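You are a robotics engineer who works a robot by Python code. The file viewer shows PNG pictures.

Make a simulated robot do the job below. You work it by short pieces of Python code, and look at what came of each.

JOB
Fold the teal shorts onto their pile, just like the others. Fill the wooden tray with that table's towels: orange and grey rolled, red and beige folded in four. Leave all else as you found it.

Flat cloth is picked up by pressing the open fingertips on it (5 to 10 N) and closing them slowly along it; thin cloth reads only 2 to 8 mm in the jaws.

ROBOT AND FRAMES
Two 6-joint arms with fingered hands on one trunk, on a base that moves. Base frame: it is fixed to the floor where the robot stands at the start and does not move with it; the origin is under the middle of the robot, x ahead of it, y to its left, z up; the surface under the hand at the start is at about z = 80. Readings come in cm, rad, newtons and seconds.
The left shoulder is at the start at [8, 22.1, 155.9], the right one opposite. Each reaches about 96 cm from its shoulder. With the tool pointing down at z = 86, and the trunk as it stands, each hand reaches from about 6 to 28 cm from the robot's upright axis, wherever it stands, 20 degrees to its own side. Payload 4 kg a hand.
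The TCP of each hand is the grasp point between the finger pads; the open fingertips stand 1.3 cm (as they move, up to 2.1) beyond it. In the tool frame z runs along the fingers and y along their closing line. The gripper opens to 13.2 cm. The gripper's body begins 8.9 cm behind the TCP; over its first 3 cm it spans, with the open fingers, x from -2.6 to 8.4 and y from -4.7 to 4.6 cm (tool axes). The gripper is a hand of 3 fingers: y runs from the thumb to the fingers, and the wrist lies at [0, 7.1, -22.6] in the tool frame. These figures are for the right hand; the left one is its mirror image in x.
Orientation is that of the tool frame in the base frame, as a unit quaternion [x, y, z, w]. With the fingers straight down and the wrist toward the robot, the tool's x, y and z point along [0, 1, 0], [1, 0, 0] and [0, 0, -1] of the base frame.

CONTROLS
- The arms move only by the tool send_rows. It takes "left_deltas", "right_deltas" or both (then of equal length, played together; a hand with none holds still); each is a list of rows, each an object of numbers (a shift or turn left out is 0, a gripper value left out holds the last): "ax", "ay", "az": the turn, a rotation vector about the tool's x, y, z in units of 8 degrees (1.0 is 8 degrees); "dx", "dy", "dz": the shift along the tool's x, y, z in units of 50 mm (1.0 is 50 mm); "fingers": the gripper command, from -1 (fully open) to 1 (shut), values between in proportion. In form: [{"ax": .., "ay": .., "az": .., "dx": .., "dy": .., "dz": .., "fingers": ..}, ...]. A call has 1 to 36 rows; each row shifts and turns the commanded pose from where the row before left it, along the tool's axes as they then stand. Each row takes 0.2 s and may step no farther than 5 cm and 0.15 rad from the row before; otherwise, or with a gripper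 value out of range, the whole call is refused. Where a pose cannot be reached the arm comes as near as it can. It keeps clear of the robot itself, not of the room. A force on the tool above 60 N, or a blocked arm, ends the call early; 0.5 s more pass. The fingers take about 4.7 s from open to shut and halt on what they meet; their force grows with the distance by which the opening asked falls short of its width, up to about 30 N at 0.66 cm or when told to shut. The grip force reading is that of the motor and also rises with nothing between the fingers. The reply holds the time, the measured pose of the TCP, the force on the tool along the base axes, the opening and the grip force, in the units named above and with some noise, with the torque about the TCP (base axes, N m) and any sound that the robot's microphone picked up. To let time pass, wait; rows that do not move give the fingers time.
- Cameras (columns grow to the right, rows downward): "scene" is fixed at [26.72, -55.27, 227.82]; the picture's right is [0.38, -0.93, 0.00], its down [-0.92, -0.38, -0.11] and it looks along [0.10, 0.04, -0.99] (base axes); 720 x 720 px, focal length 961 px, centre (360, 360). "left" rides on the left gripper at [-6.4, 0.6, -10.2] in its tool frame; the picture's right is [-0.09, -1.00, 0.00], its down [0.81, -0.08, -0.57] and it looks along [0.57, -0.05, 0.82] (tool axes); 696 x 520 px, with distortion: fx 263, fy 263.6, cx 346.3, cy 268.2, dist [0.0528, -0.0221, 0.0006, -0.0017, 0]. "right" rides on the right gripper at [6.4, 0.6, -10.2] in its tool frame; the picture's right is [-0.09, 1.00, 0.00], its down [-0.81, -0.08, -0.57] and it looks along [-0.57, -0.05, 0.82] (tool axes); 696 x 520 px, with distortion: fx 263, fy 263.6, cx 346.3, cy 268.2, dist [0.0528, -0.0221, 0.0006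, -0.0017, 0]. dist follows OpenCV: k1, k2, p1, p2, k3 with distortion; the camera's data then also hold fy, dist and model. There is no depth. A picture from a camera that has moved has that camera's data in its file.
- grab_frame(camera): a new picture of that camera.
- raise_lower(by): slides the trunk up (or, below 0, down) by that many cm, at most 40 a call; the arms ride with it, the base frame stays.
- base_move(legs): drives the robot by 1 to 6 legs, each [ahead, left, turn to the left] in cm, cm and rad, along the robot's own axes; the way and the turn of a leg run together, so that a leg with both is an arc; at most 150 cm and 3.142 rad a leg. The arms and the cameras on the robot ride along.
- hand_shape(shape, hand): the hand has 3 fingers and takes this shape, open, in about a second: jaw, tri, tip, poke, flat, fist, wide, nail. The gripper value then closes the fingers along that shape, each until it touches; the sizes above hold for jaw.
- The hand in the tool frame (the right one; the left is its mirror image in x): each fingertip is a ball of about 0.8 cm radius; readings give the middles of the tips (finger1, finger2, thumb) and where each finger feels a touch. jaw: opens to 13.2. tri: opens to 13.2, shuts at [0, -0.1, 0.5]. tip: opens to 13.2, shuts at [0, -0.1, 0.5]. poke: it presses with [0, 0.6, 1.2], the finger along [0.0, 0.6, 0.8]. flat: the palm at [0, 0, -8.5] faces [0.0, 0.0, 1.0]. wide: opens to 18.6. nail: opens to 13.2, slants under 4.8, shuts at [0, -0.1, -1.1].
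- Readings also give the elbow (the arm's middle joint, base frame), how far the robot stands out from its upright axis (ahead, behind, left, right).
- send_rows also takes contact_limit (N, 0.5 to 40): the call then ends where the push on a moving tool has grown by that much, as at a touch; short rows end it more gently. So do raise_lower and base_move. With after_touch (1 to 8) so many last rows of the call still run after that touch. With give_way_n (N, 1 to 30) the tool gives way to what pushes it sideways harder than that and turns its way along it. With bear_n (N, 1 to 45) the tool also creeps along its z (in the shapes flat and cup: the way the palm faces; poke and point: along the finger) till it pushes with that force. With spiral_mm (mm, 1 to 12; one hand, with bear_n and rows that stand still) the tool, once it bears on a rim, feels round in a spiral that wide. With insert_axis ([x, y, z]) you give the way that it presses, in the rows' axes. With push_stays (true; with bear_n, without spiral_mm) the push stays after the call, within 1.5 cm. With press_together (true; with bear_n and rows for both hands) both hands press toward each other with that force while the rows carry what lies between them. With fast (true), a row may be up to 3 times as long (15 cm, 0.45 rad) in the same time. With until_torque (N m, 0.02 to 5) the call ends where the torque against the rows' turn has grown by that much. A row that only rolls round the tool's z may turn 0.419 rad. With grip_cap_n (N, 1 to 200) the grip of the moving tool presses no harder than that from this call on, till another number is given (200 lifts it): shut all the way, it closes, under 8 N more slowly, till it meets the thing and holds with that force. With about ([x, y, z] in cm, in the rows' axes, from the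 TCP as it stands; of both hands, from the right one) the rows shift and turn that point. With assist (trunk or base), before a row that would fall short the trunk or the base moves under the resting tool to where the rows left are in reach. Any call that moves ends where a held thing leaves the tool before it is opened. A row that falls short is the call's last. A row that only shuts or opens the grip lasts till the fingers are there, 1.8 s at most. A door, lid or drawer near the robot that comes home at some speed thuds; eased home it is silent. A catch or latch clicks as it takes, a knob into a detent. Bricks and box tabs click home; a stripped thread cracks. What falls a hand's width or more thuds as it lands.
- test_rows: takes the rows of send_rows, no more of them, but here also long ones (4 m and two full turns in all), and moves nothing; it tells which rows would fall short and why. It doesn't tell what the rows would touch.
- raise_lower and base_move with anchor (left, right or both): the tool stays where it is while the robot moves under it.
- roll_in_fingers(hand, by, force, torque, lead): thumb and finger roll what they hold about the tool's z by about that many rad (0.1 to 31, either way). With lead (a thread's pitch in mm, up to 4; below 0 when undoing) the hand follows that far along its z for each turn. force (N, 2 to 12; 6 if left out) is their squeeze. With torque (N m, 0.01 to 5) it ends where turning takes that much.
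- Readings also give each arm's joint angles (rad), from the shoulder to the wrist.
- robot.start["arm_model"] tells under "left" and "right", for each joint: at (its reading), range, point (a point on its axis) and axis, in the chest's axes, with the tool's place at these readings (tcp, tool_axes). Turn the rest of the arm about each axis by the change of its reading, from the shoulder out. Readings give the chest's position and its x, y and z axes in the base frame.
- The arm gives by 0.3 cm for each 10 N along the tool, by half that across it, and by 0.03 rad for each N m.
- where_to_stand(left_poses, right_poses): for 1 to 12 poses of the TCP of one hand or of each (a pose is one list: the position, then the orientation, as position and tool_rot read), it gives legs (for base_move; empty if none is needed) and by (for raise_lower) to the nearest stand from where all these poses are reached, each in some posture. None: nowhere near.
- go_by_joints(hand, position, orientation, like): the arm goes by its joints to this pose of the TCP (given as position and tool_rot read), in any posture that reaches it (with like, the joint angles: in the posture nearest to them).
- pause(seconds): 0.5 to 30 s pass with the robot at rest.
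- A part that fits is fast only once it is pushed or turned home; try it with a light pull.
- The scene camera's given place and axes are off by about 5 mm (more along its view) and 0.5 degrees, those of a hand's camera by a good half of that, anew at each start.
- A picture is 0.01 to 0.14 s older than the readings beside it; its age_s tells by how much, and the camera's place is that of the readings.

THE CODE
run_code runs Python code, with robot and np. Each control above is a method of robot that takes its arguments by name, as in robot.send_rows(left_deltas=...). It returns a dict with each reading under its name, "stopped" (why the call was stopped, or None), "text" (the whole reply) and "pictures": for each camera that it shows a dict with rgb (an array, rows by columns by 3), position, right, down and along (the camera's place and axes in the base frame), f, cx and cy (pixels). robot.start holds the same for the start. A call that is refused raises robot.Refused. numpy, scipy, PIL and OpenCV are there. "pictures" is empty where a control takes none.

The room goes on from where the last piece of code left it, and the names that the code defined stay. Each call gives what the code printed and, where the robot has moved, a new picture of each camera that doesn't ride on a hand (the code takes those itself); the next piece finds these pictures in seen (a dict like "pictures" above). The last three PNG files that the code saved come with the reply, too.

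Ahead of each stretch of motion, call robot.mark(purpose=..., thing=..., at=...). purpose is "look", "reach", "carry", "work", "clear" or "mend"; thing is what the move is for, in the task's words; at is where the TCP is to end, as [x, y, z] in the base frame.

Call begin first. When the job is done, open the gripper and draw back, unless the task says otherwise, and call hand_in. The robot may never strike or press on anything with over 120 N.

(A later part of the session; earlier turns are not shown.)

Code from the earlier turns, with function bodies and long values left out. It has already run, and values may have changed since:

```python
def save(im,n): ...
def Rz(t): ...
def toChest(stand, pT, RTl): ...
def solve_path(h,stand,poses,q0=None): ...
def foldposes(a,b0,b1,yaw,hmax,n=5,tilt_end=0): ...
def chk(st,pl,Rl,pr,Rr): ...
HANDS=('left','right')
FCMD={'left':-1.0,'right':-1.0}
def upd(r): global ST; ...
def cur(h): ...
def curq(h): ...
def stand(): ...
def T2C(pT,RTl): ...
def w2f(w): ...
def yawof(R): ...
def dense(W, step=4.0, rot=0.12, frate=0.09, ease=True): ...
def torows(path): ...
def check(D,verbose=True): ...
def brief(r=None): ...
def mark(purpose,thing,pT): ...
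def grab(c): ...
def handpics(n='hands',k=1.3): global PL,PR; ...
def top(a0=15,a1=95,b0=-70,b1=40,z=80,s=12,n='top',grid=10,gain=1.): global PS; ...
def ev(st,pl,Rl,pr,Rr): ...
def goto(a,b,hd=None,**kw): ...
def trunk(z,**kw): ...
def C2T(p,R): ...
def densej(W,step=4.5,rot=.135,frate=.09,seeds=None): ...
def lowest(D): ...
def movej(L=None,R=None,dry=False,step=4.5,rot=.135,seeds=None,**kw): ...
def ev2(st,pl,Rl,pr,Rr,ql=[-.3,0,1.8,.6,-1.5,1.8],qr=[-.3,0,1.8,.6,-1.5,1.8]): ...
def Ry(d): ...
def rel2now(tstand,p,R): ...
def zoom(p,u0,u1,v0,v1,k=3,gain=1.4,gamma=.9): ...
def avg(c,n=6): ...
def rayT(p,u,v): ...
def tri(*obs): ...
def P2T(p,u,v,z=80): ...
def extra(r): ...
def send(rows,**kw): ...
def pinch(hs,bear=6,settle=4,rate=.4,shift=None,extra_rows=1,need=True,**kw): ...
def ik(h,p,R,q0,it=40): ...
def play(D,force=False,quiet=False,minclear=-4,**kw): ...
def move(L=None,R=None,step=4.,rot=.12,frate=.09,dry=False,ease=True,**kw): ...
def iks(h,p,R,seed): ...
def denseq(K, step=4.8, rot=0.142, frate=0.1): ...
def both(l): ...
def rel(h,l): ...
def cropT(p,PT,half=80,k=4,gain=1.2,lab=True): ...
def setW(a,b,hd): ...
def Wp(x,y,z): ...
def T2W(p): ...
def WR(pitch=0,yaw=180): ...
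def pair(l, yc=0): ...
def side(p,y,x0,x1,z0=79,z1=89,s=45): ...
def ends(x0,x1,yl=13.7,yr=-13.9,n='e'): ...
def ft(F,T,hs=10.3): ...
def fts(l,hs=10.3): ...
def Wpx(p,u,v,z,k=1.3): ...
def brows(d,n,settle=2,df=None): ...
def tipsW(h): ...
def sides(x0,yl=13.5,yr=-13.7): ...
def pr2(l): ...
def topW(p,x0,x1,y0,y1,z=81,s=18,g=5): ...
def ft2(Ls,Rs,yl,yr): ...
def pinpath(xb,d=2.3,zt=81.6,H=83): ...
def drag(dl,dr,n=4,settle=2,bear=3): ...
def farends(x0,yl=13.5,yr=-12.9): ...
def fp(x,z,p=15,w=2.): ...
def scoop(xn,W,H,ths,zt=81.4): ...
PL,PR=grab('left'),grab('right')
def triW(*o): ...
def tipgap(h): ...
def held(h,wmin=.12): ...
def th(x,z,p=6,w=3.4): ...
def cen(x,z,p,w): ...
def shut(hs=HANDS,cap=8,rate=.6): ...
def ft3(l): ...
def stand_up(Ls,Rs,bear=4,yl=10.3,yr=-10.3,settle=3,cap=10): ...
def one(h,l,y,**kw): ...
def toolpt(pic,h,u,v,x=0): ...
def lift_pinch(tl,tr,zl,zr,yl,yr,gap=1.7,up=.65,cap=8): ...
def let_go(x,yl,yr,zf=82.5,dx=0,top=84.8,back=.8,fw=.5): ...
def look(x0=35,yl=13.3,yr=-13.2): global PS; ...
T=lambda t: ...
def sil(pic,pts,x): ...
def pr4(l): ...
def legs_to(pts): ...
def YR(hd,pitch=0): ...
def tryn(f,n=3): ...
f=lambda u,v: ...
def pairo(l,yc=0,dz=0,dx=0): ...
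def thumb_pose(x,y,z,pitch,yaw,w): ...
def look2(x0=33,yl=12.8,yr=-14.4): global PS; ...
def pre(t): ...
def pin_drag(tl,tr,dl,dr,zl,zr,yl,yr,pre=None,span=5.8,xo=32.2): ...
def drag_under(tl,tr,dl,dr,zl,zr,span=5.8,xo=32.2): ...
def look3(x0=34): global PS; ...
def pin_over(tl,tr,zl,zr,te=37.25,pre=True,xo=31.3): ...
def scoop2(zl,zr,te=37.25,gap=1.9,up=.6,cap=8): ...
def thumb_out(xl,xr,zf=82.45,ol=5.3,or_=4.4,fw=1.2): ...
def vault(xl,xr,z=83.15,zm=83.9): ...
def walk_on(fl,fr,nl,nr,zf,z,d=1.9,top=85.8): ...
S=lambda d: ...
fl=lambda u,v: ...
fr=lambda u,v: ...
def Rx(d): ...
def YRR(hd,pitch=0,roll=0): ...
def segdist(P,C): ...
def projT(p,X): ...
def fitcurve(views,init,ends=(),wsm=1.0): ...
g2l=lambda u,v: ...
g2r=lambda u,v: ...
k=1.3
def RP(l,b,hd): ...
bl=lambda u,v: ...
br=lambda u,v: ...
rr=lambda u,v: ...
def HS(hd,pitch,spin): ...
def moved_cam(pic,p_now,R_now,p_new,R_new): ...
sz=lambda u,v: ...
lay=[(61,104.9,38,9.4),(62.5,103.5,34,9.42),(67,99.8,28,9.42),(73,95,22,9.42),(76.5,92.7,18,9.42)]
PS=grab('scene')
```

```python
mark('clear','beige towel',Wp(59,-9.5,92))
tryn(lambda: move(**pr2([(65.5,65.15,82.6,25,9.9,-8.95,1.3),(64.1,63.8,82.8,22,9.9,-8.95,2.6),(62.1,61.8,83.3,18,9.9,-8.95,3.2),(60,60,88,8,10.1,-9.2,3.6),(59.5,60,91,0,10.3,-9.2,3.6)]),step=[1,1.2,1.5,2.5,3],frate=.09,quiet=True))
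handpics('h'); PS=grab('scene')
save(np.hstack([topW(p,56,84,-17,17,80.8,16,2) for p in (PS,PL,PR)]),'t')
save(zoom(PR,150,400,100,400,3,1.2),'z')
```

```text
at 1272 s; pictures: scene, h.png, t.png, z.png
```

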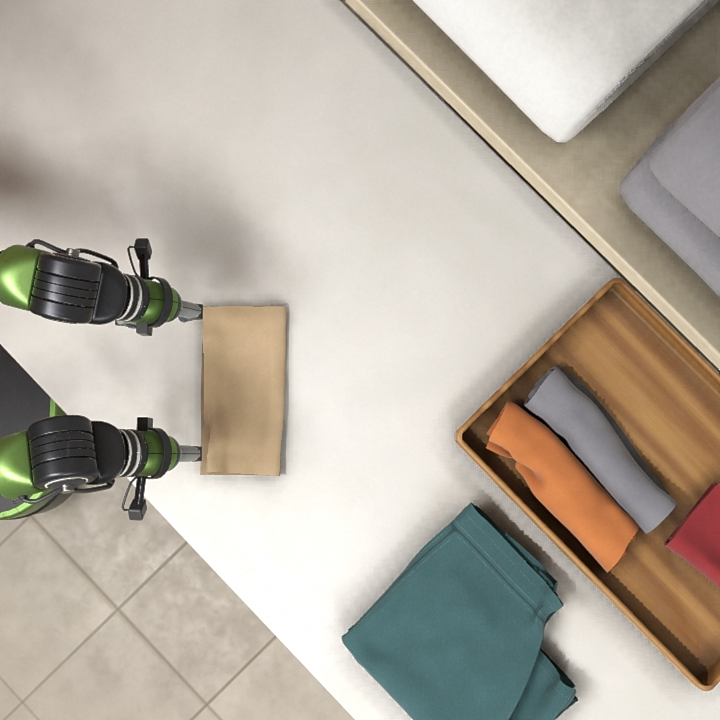

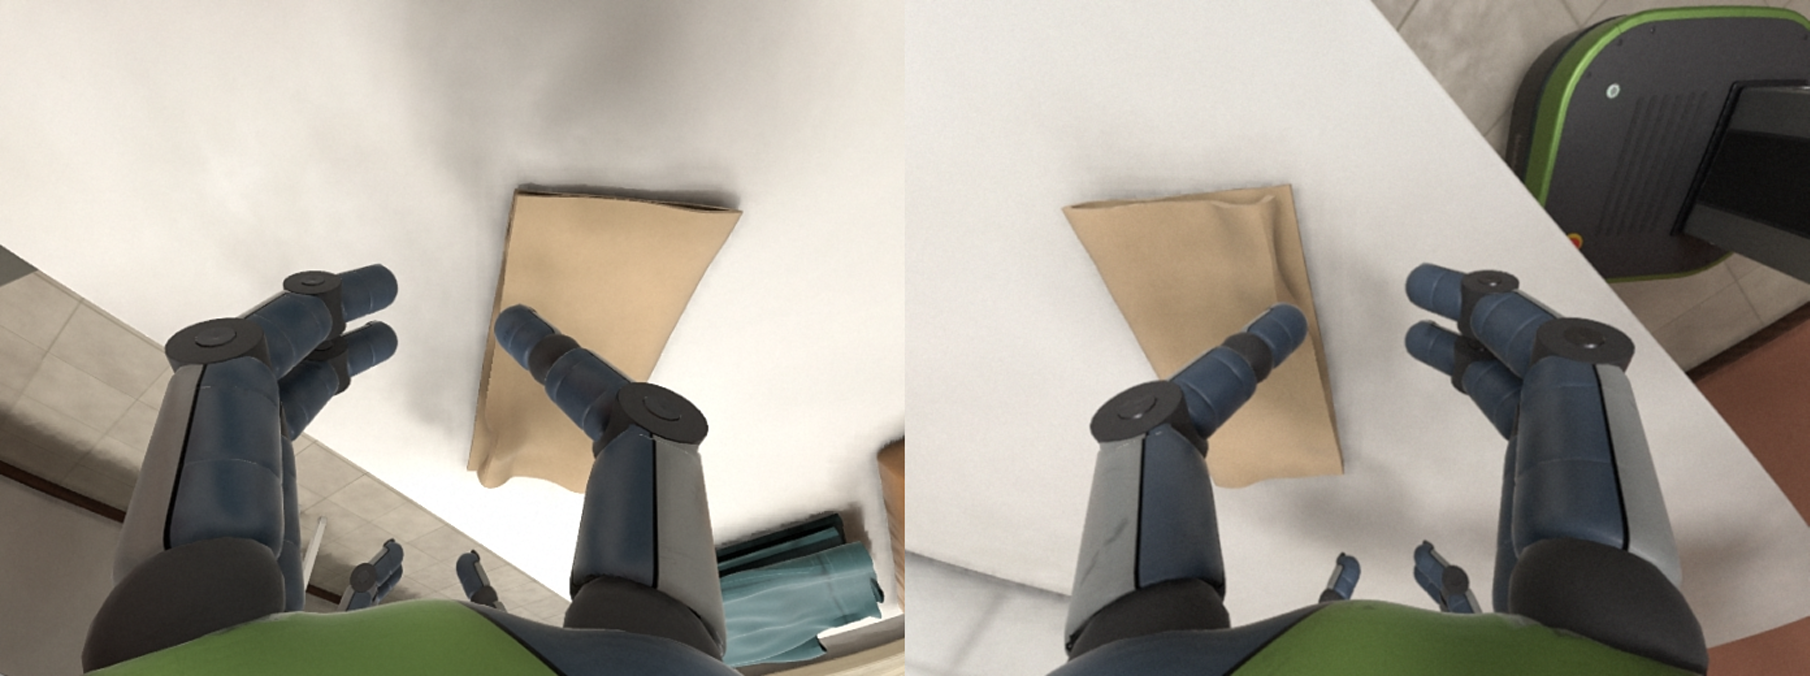

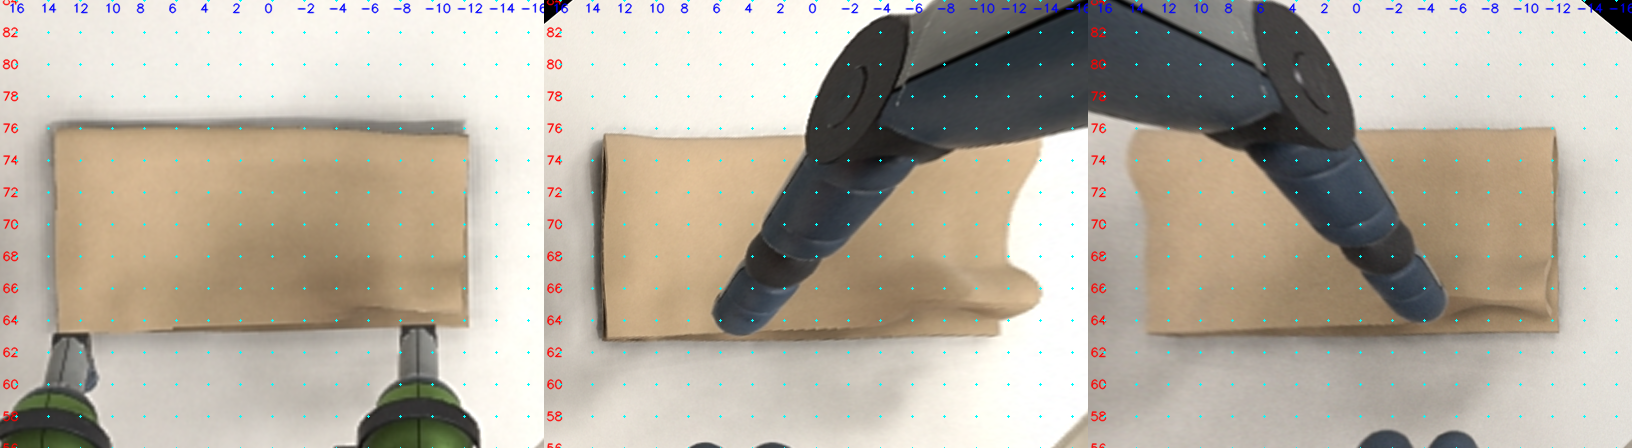

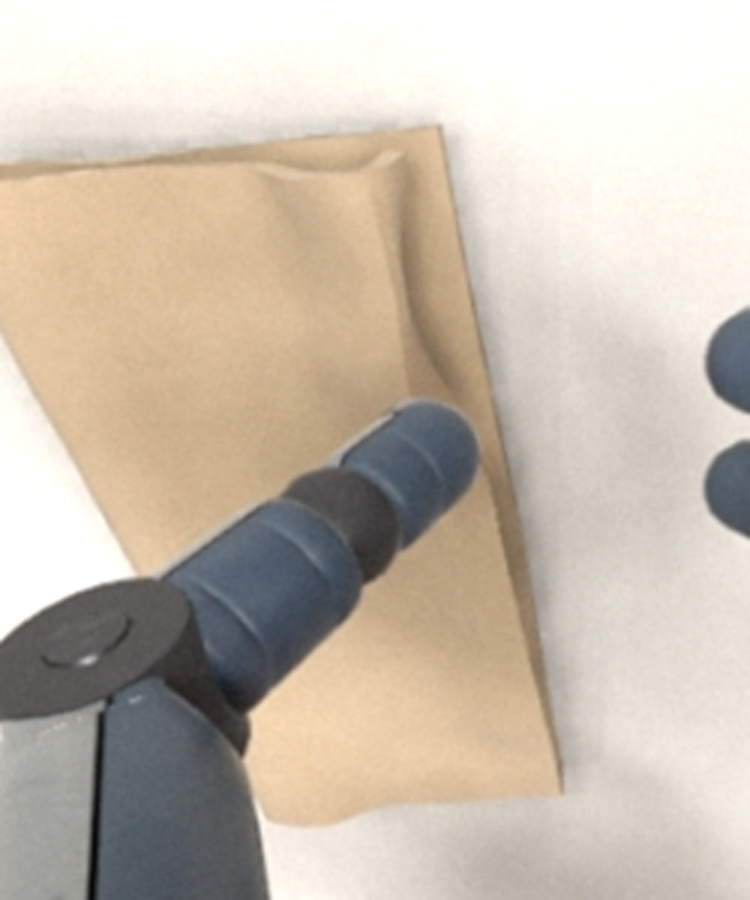

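```python
p0=Wp(70.0,-5.7,82.5); print(p0)
mark('reach','beige towel',p0)
move(R=[(Wp(67.5,-6.8,87),WR(0),3.8),(p0,WR(0),3.8)],step=[3,1.8],quiet=True)
mark('work','beige towel',[22.7,-24,82])
z0=cur('right')[0][2]
D=dense({'right':[([22.75,-24,z0],YR(-92.5))]},1.3,.12,.09,True); check(D)
rows=[dict(fingers=FCMD['right'])]*5+torows(D['right'])
r=send({'right':rows},bear_n=5); brief(r)
handpics('h'); PS=grab('scene'); top(8,50,-45,0,81,16,'t',5,1.1)
```

```text
[ 36.05488586 -24.93266516  82.5       ]
13 rows {'right': 'err 0.01@1 marg 0.32 jump 0.08 zlink 105 q [-0.26, 0.3, 1.28, -0.63, -1.27, -1.96]'} clear 4.8@0
L [40.1 -6.2 91. ] yaw 135 z [ 0. -0. -1.] w 3.55 g 0.1 F [-0.  -0.7 -0.5] tipz [90.5 90.6 90.6]
R [ 22.8 -24.   82.1] yaw 88 z [ 0.  0. -1.] w 3.82 g 0.1 F [0.9 0.5 5.2] tipz [81.6 81.5 81.7]
t 1278.0 stand [ -9.1  28.9 -45.4 143.3] stopped: None
at 1278 s; pictures: scene, h.png, t.png
```

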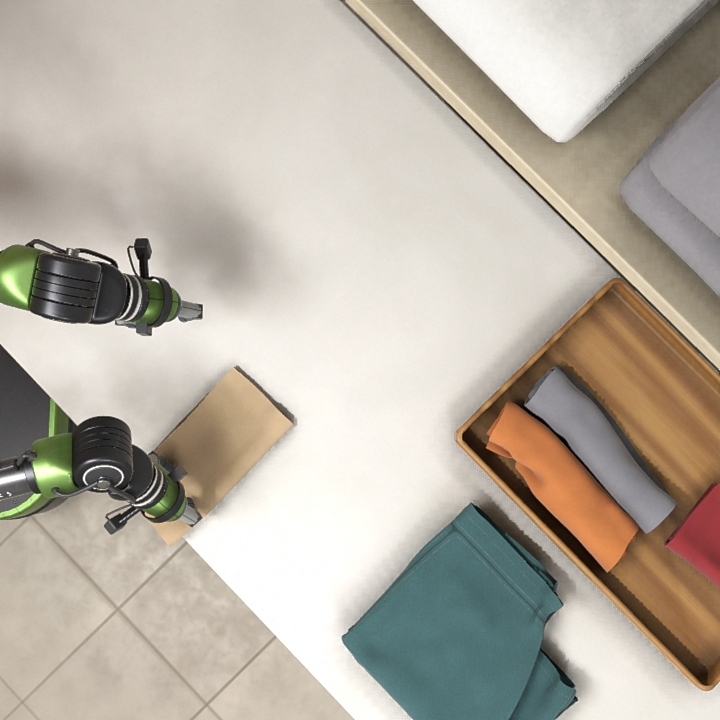

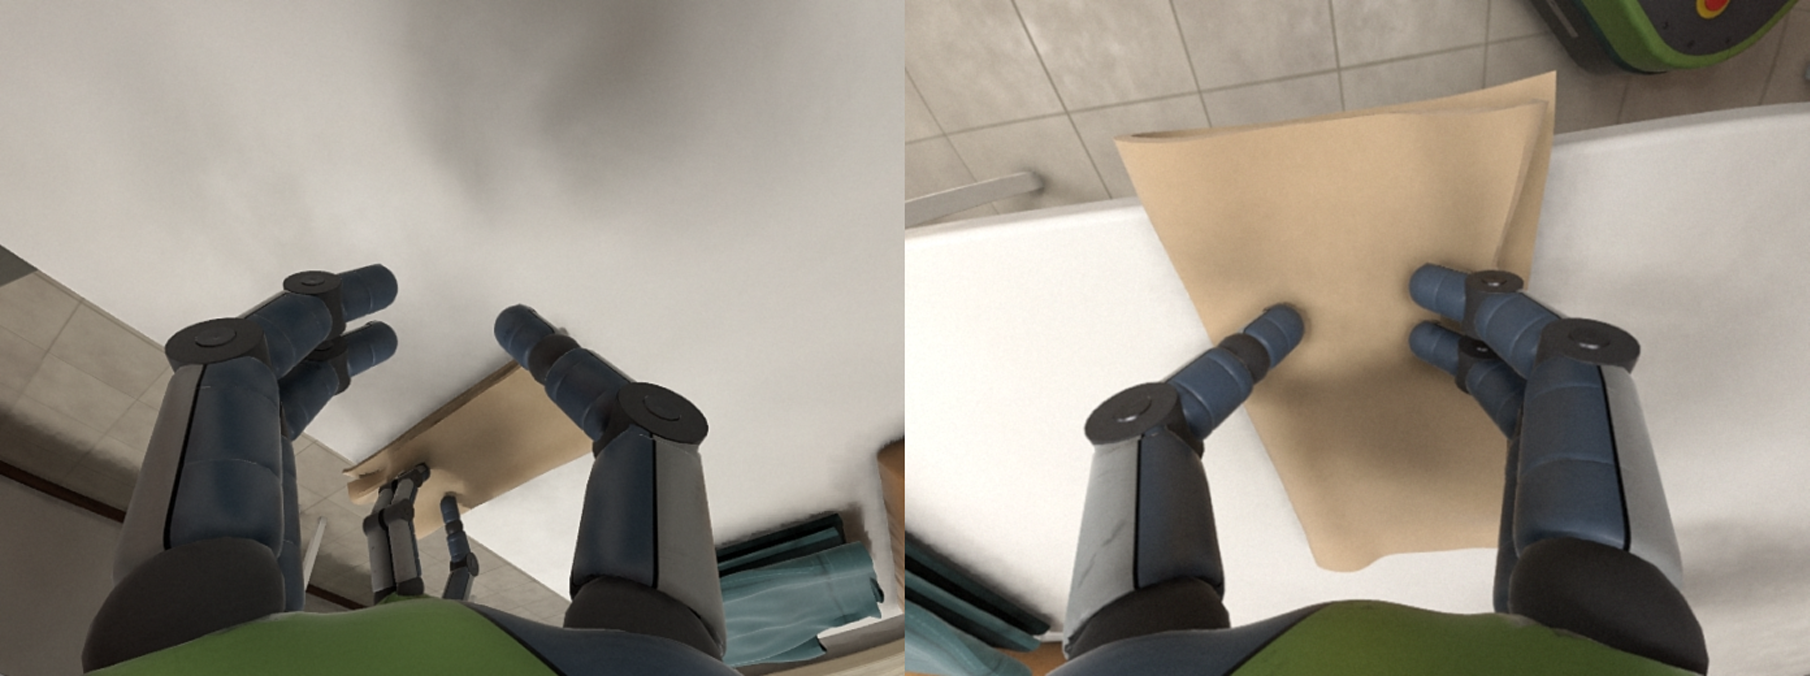

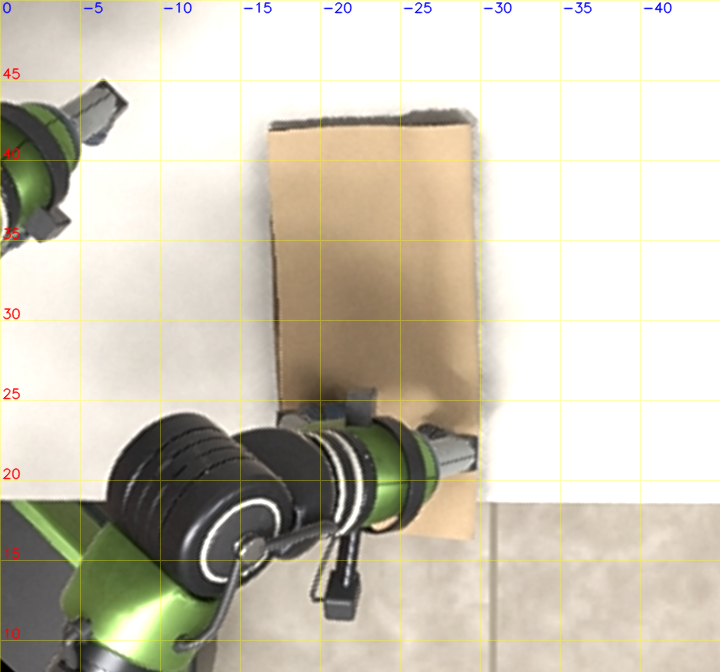

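```python
print(stand(), cur('right'), cur('left'))
```

```text
(np.float64(-9.072618000109298), np.float64(28.881816124061388), -45.36238565815239, 143.31) (array([ 22.8289354 , -24.00970863,  82.07      ]), array([[-0.99905189,  0.04335732,  0.00393202],
       [ 0.0433605 ,  0.99905923,  0.00072547],
       [-0.00389686,  0.00089528, -0.99999201]])) (array([40.06822444, -6.15791282, 91.03      ]), array([[-0.7120645 , -0.70210325,  0.00389434],
       [-0.70211298,  0.71206217, -0.00219796],
       [-0.00122982, -0.00429936, -0.99999   ]]))
at 1278 s; pictures: none, as the robot has not moved
```

```python
top(5,95,-105,0,z=81,s=9,n='top',grid=10)
handpics()
```

```text
at 1278 s; pictures: top.png, hands.png
```

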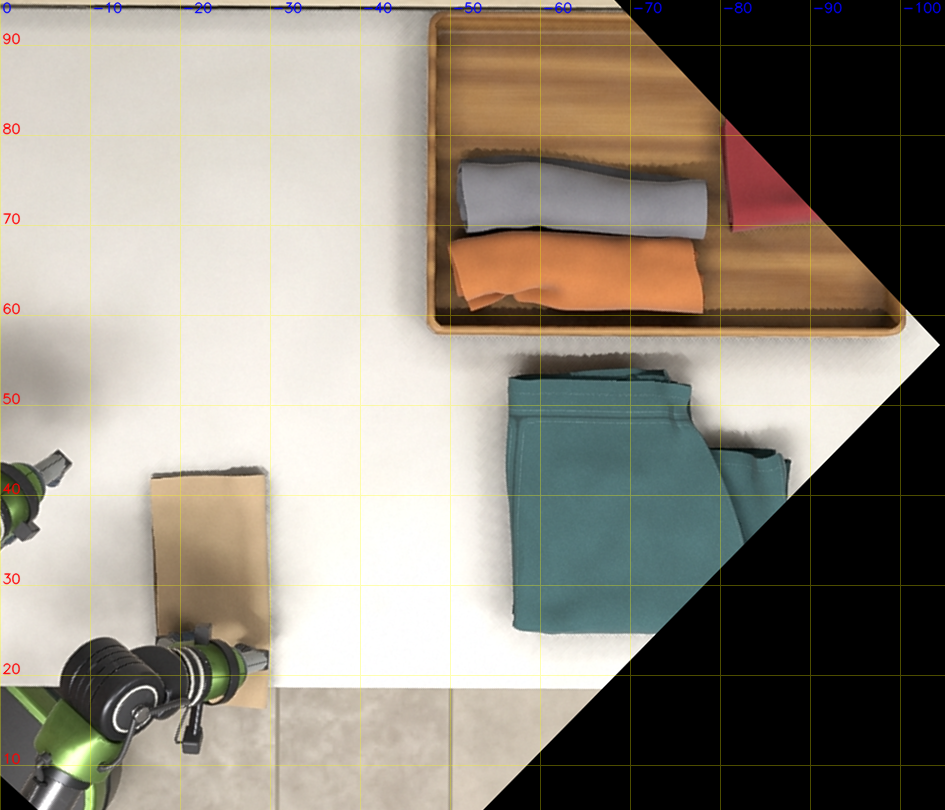

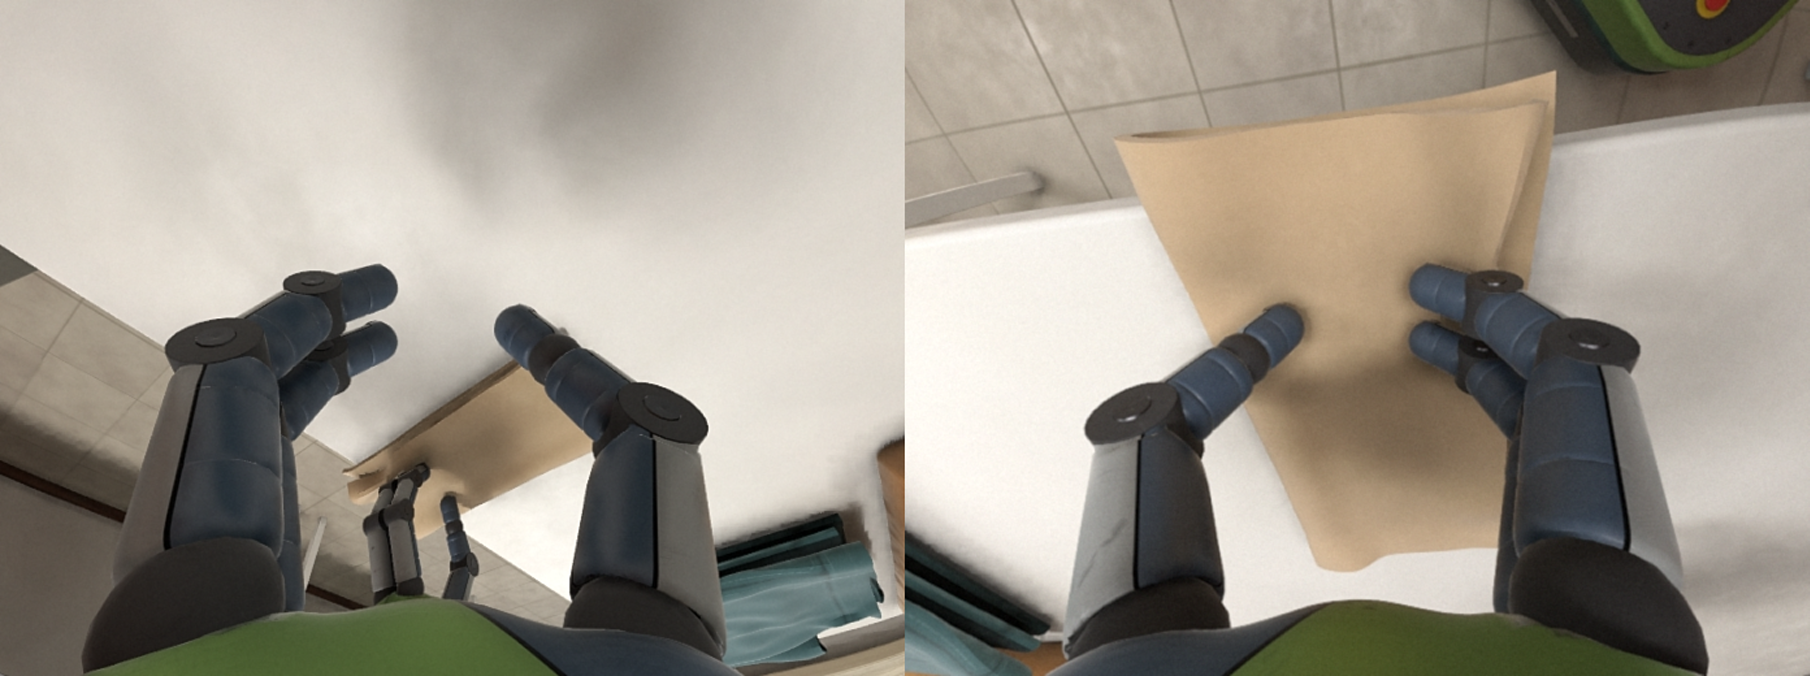

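```python
mark('reach','beige towel',[17.4,-23.5,88])
move(R=[(np.array([22.8,-24,85.5]),YR(-90),5),(Wp(48,-11.5,89),YR(-62,10),5),(Wp(35,-9.8,88),YR(-46,25),5)],step=[2,4,4])
legs_to([(-17.6,-14,0)])
setW(-17.6,-14,0)
print(stand(),cur('right')[0],cur('left')[0])
PS=grab('scene'); save(topW(PS,28,66,-25,5,z=81,s=22,g=5),'top')
handpics()
```

```text
12 rows {'right': 'err 0.01@9 marg 0.43 jump 0.15 zlink 105 q [-0.83, -0.59, 2.13, -1.02, -0.91, -1.91]'} clear 7.2@5
L [40.1 -6.2 91. ] yaw 135 z [ 0. -0. -1.] w 3.55 g 0.0 F [ 0.1 -0.8 -0.7] tipz [90.5 90.6 90.6]
R [ 8.5 -3.  87.9] yaw 134 z [ 0.29 -0.3  -0.91] w 4.99 g 0.1 F [-0.4  0.8  3. ] tipz [86.1 86.  89. ]
t 1281.0 stand [ -9.1  28.9 -45.4 143.3] stopped: None
L [42.  -3.9 91. ] yaw 179 z [ 0.  0. -1.] w 3.55 g 0.1 F [ 0.2 -0.4  0. ] tipz [90.5 90.6 90.6]
R [ 17.4 -23.8  87.9] yaw 179 z [ 0.42 -0.   -0.91] w 4.99 g 0.0 F [-0.9  0.3  2.3] tipz [86.1 86.  89. ]
t 1283.6 stand [-17.8 -13.4  -0.6 143.3] stopped: None
(np.float64(-17.7625417272692), np.float64(-13.393062061642976), -0.6143818584350941, 143.3) [ 17.39619266 -23.84295663  87.89      ] [42.04975784 -3.86252061 91.01      ]
at 1284 s; pictures: scene, top.png, hands.png
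```

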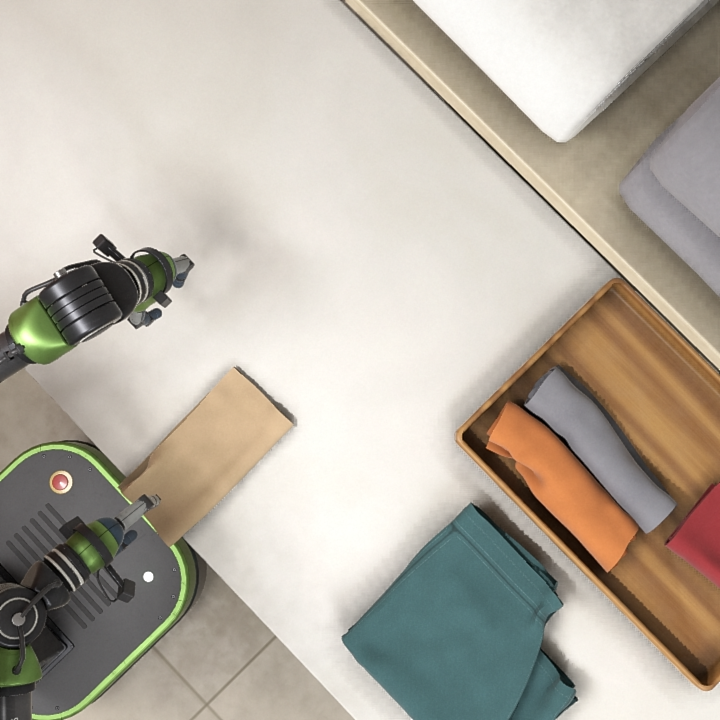

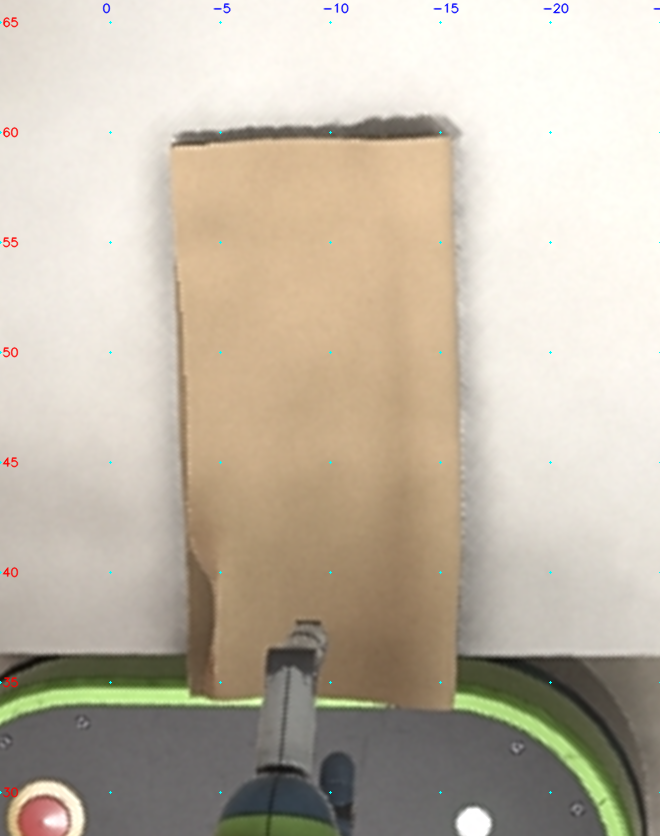

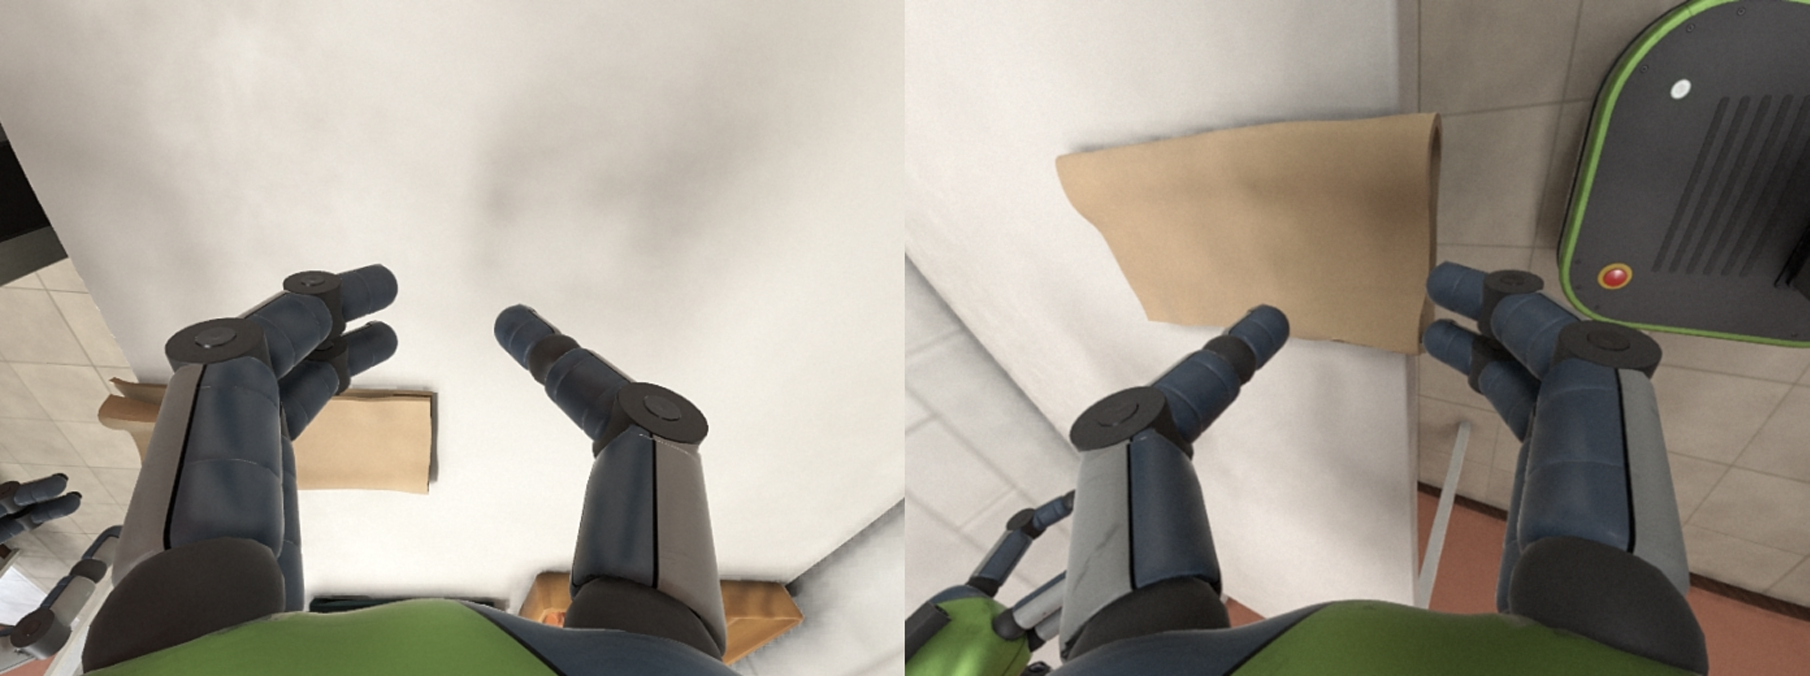

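```python
y=-9.7
mark('reach','beige towel',Wp(36.3,y,82.2))
one('right',[((31.2,81.5),(37.0,85.5)),((31.8,78.9),(37.2,83.0)),((33.6,78.2),(37.25,81.7))],y)
t,z=37.25,81.65
one('right',[((34.5,78.7),(t,z)),((35.0,79.7),(t,z)),((35.1,80.7),(t,z)),((35.2,81.5),(t,z)),((35.5,81.9),(t,z))],y,step=1.2,frate=.07,grip_cap_n=10)
print(tipsW('right'))
handpics()
```

```text
7 rows {'right': 'err 0.01@0 marg 0.47 jump 0.24 zlink 92 q [-1.07, -0.54, 1.69, -1.69, -1.06, -1.15]'} clear 15.2@0
L [42.  -3.7 91. ] yaw 179 z [ 0.01  0.   -1.  ] w 3.55 g 0.1 F [ 0.1 -0.6 -0.4] tipz [90.5 90.6 90.6]
R [ 17.5 -23.5  80.3] yaw -180 z [ 0.69 -0.   -0.72] w 3.55 g 0.1 F [-1.9  0.7  4.1] tipz [78.3 78.1 81.9]
t 1285.6 stand [-17.8 -13.4  -0.6 143.3] stopped: None
14 rows {'right': 'err 0.01@10 marg 0.34 jump 0.26 zlink 91 q [-0.45, -0.28, 1.94, -0.25, -1.16, -2.66]'} clear 12.3@14
L [42.  -3.7 91. ] yaw 179 z [ 0.01  0.   -1.  ] w 3.55 g 0.2 F [ 0.2 -0.6 -0.4] tipz [90.5 90.6 90.6]
R [ 18.8 -23.7  82.3] yaw 180 z [-0.14 -0.   -0.99] w 1.05 g 10.4 F [-0.2 -0.7  0.7] tipz [81.9 82.  82.1]
t 1288.9 stand [-17.8 -13.4  -0.7 143.3] stopped: None
[[ 35.3 -11.   81.9]
 [ 35.3  -8.6  82. ]
 [ 37.2  -9.7  82.1]]
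at 1289 s; pictures: scene, hands.png
```

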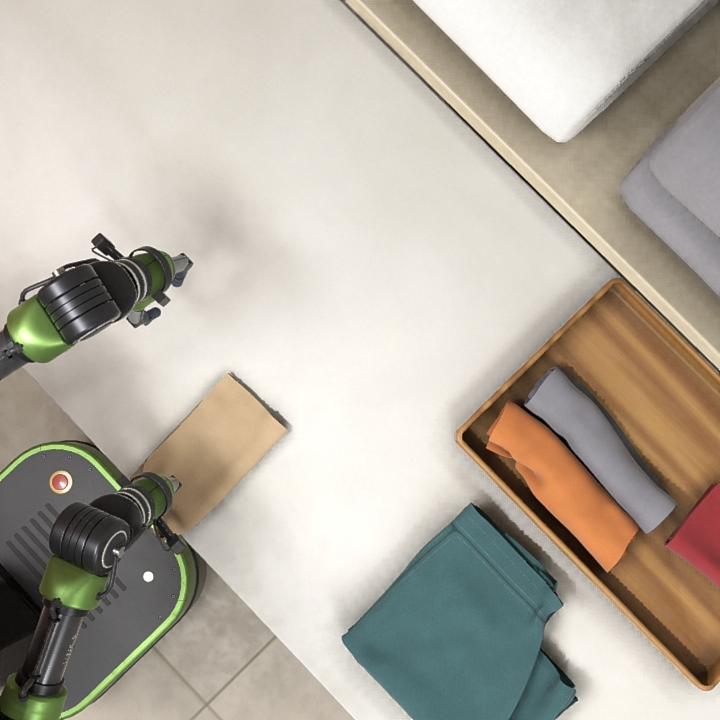

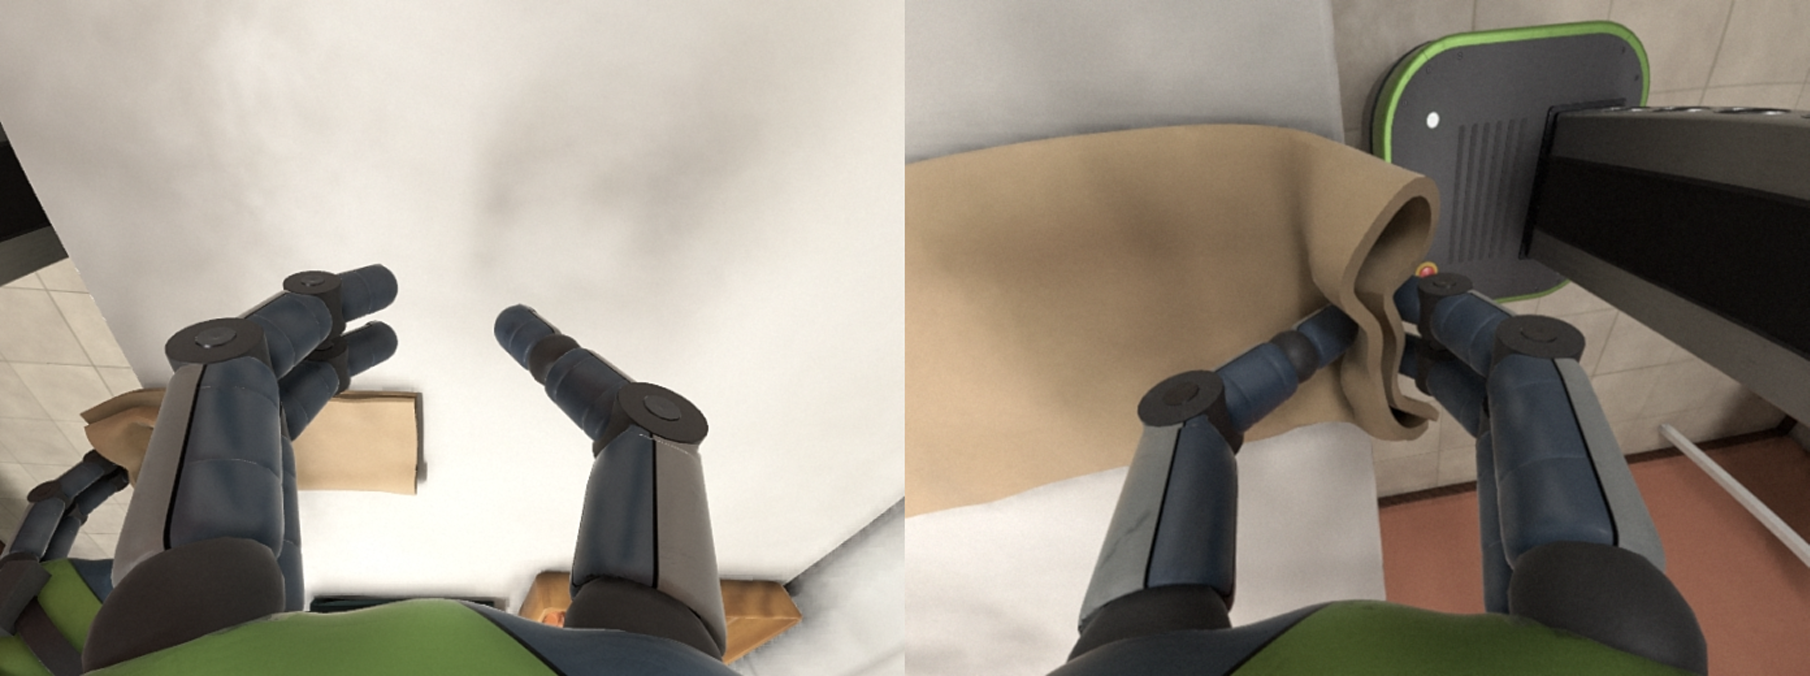

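```python
mark('work','beige towel',Wp(36.3,y,82.3))
shut(['right'],cap=10)
PS=grab('scene'); save(topW(PS,28,66,-25,5,z=81,s=22,g=5),'top')
handpics()
print(tipsW('right'))
```

```text
L [42.  -3.7 91. ] yaw 179 z [ 0.01  0.   -1.  ] w 3.55 g 0.0 F [ 0.2 -0.6 -0.5] tipz [90.5 90.6 90.6]
R [ 18.8 -23.7  82.2] yaw 180 z [-0.14 -0.   -0.99] w 1.05 g 10.0 F [-0.6 -0.7  0.9] tipz [81.9 82.  82.1]
t 1289.5 stand [-17.8 -13.4  -0.6 143.3] stopped: None
[1.89]
[[ 35.3 -10.9  81.9]
 [ 35.3  -8.6  82. ]
 [ 37.2  -9.7  82.1]]
at 1290 s; pictures: scene, top.png, hands.png
```

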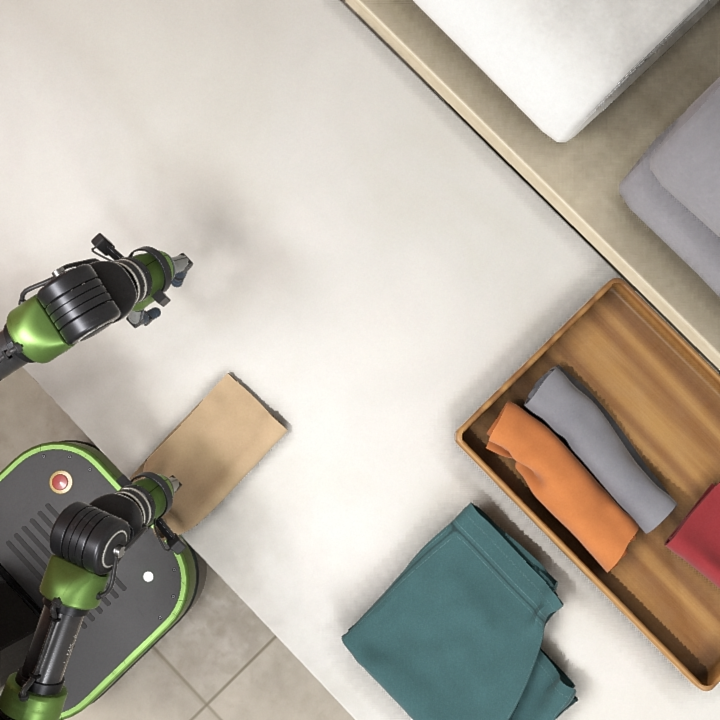

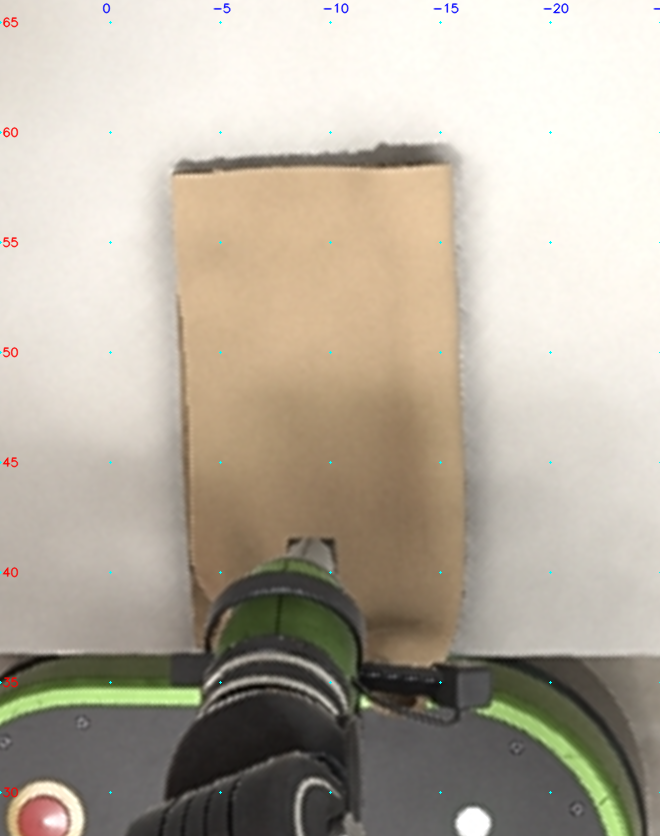

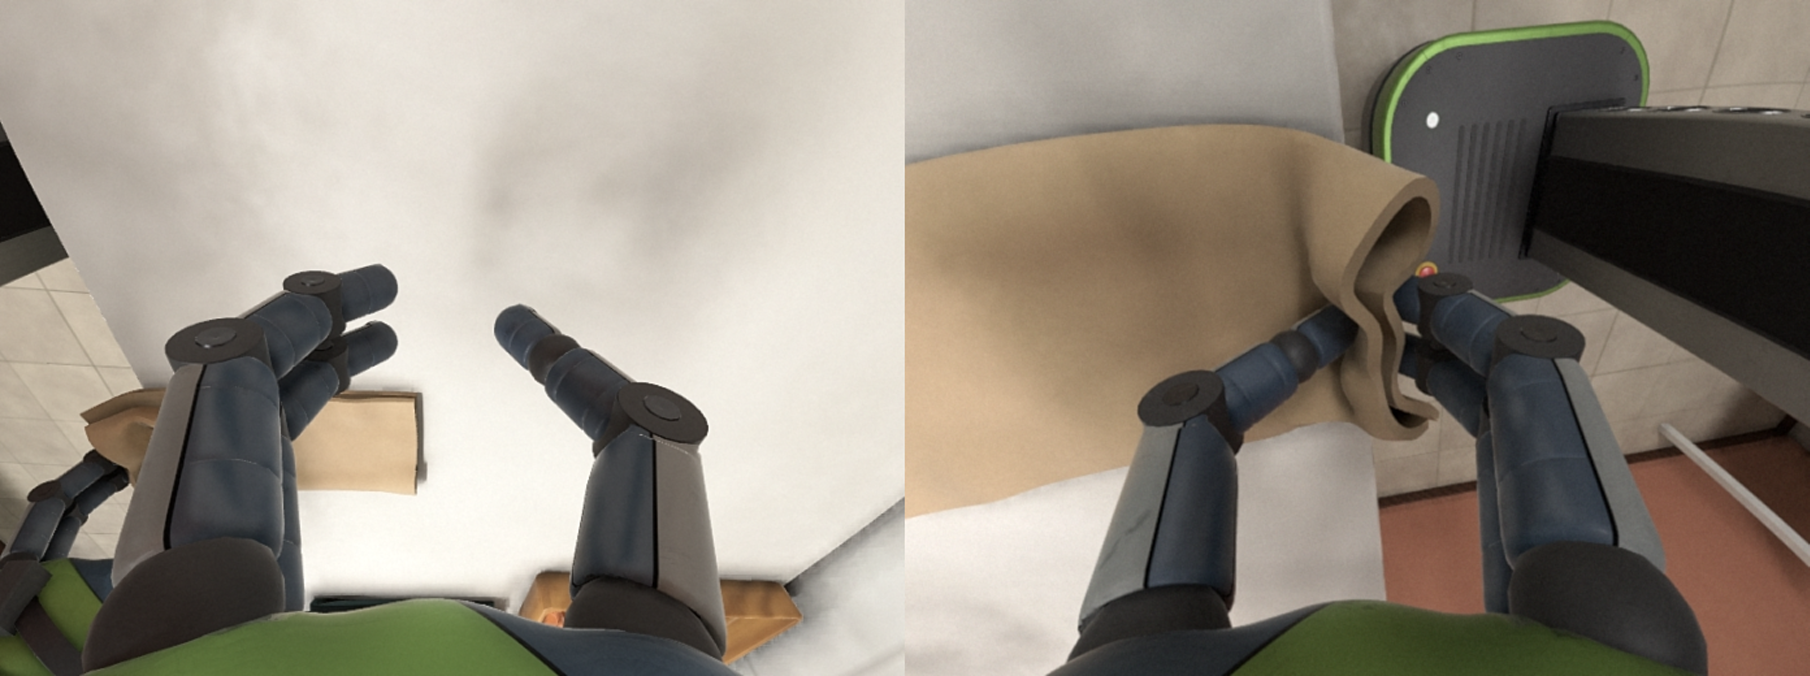

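```python
mark('work','beige towel',Wp(54.6,-9.3,84))
path=[(37.2,-9.7,86,-8),(40,-9.65,89.2,-8),(44.5,-9.55,90.6,-12),(49,-9.45,89.8,-20),(52.5,-9.35,87.3,-30),(54.5,-9.3,84.3,-38)]
move(R=[(Wp(x,yy,z),WR(p)) for x,yy,z,p in path],step=2.)
PS=grab('scene'); save(topW(PS,38,68,-25,5,z=81,s=22,g=5),'top')
handpics(); print(tipsW('right'),tipgap('right'))
```

```text
15 rows {'right': 'err 0.01@1 marg 0.08 jump 0.19 zlink 106 q [-0.23, 0.55, 0.93, -0.01, -1.45, -2.93]'} clear 7.1@11
L [42.  -3.7 91. ] yaw 179 z [ 0.01  0.   -1.  ] w 3.55 g 0.0 F [ 0.3 -0.5 -0.4] tipz [90.5 90.6 90.6]
R [ 37.  -23.2  84.2] yaw -180 z [-0.62 -0.   -0.79] w 0.86 g 9.9 F [ 0.1 -2.   0.1] tipz [84.6 84.6 83.8]
t 1293.2 stand [-17.8 -13.4  -0.7 143.3] stopped: None
[[ 53.4 -10.4  84.6]
 [ 53.4  -8.   84.6]
 [ 55.   -9.2  83.8]] 1.73
at 1293 s; pictures: scene, top.png, hands.png
```

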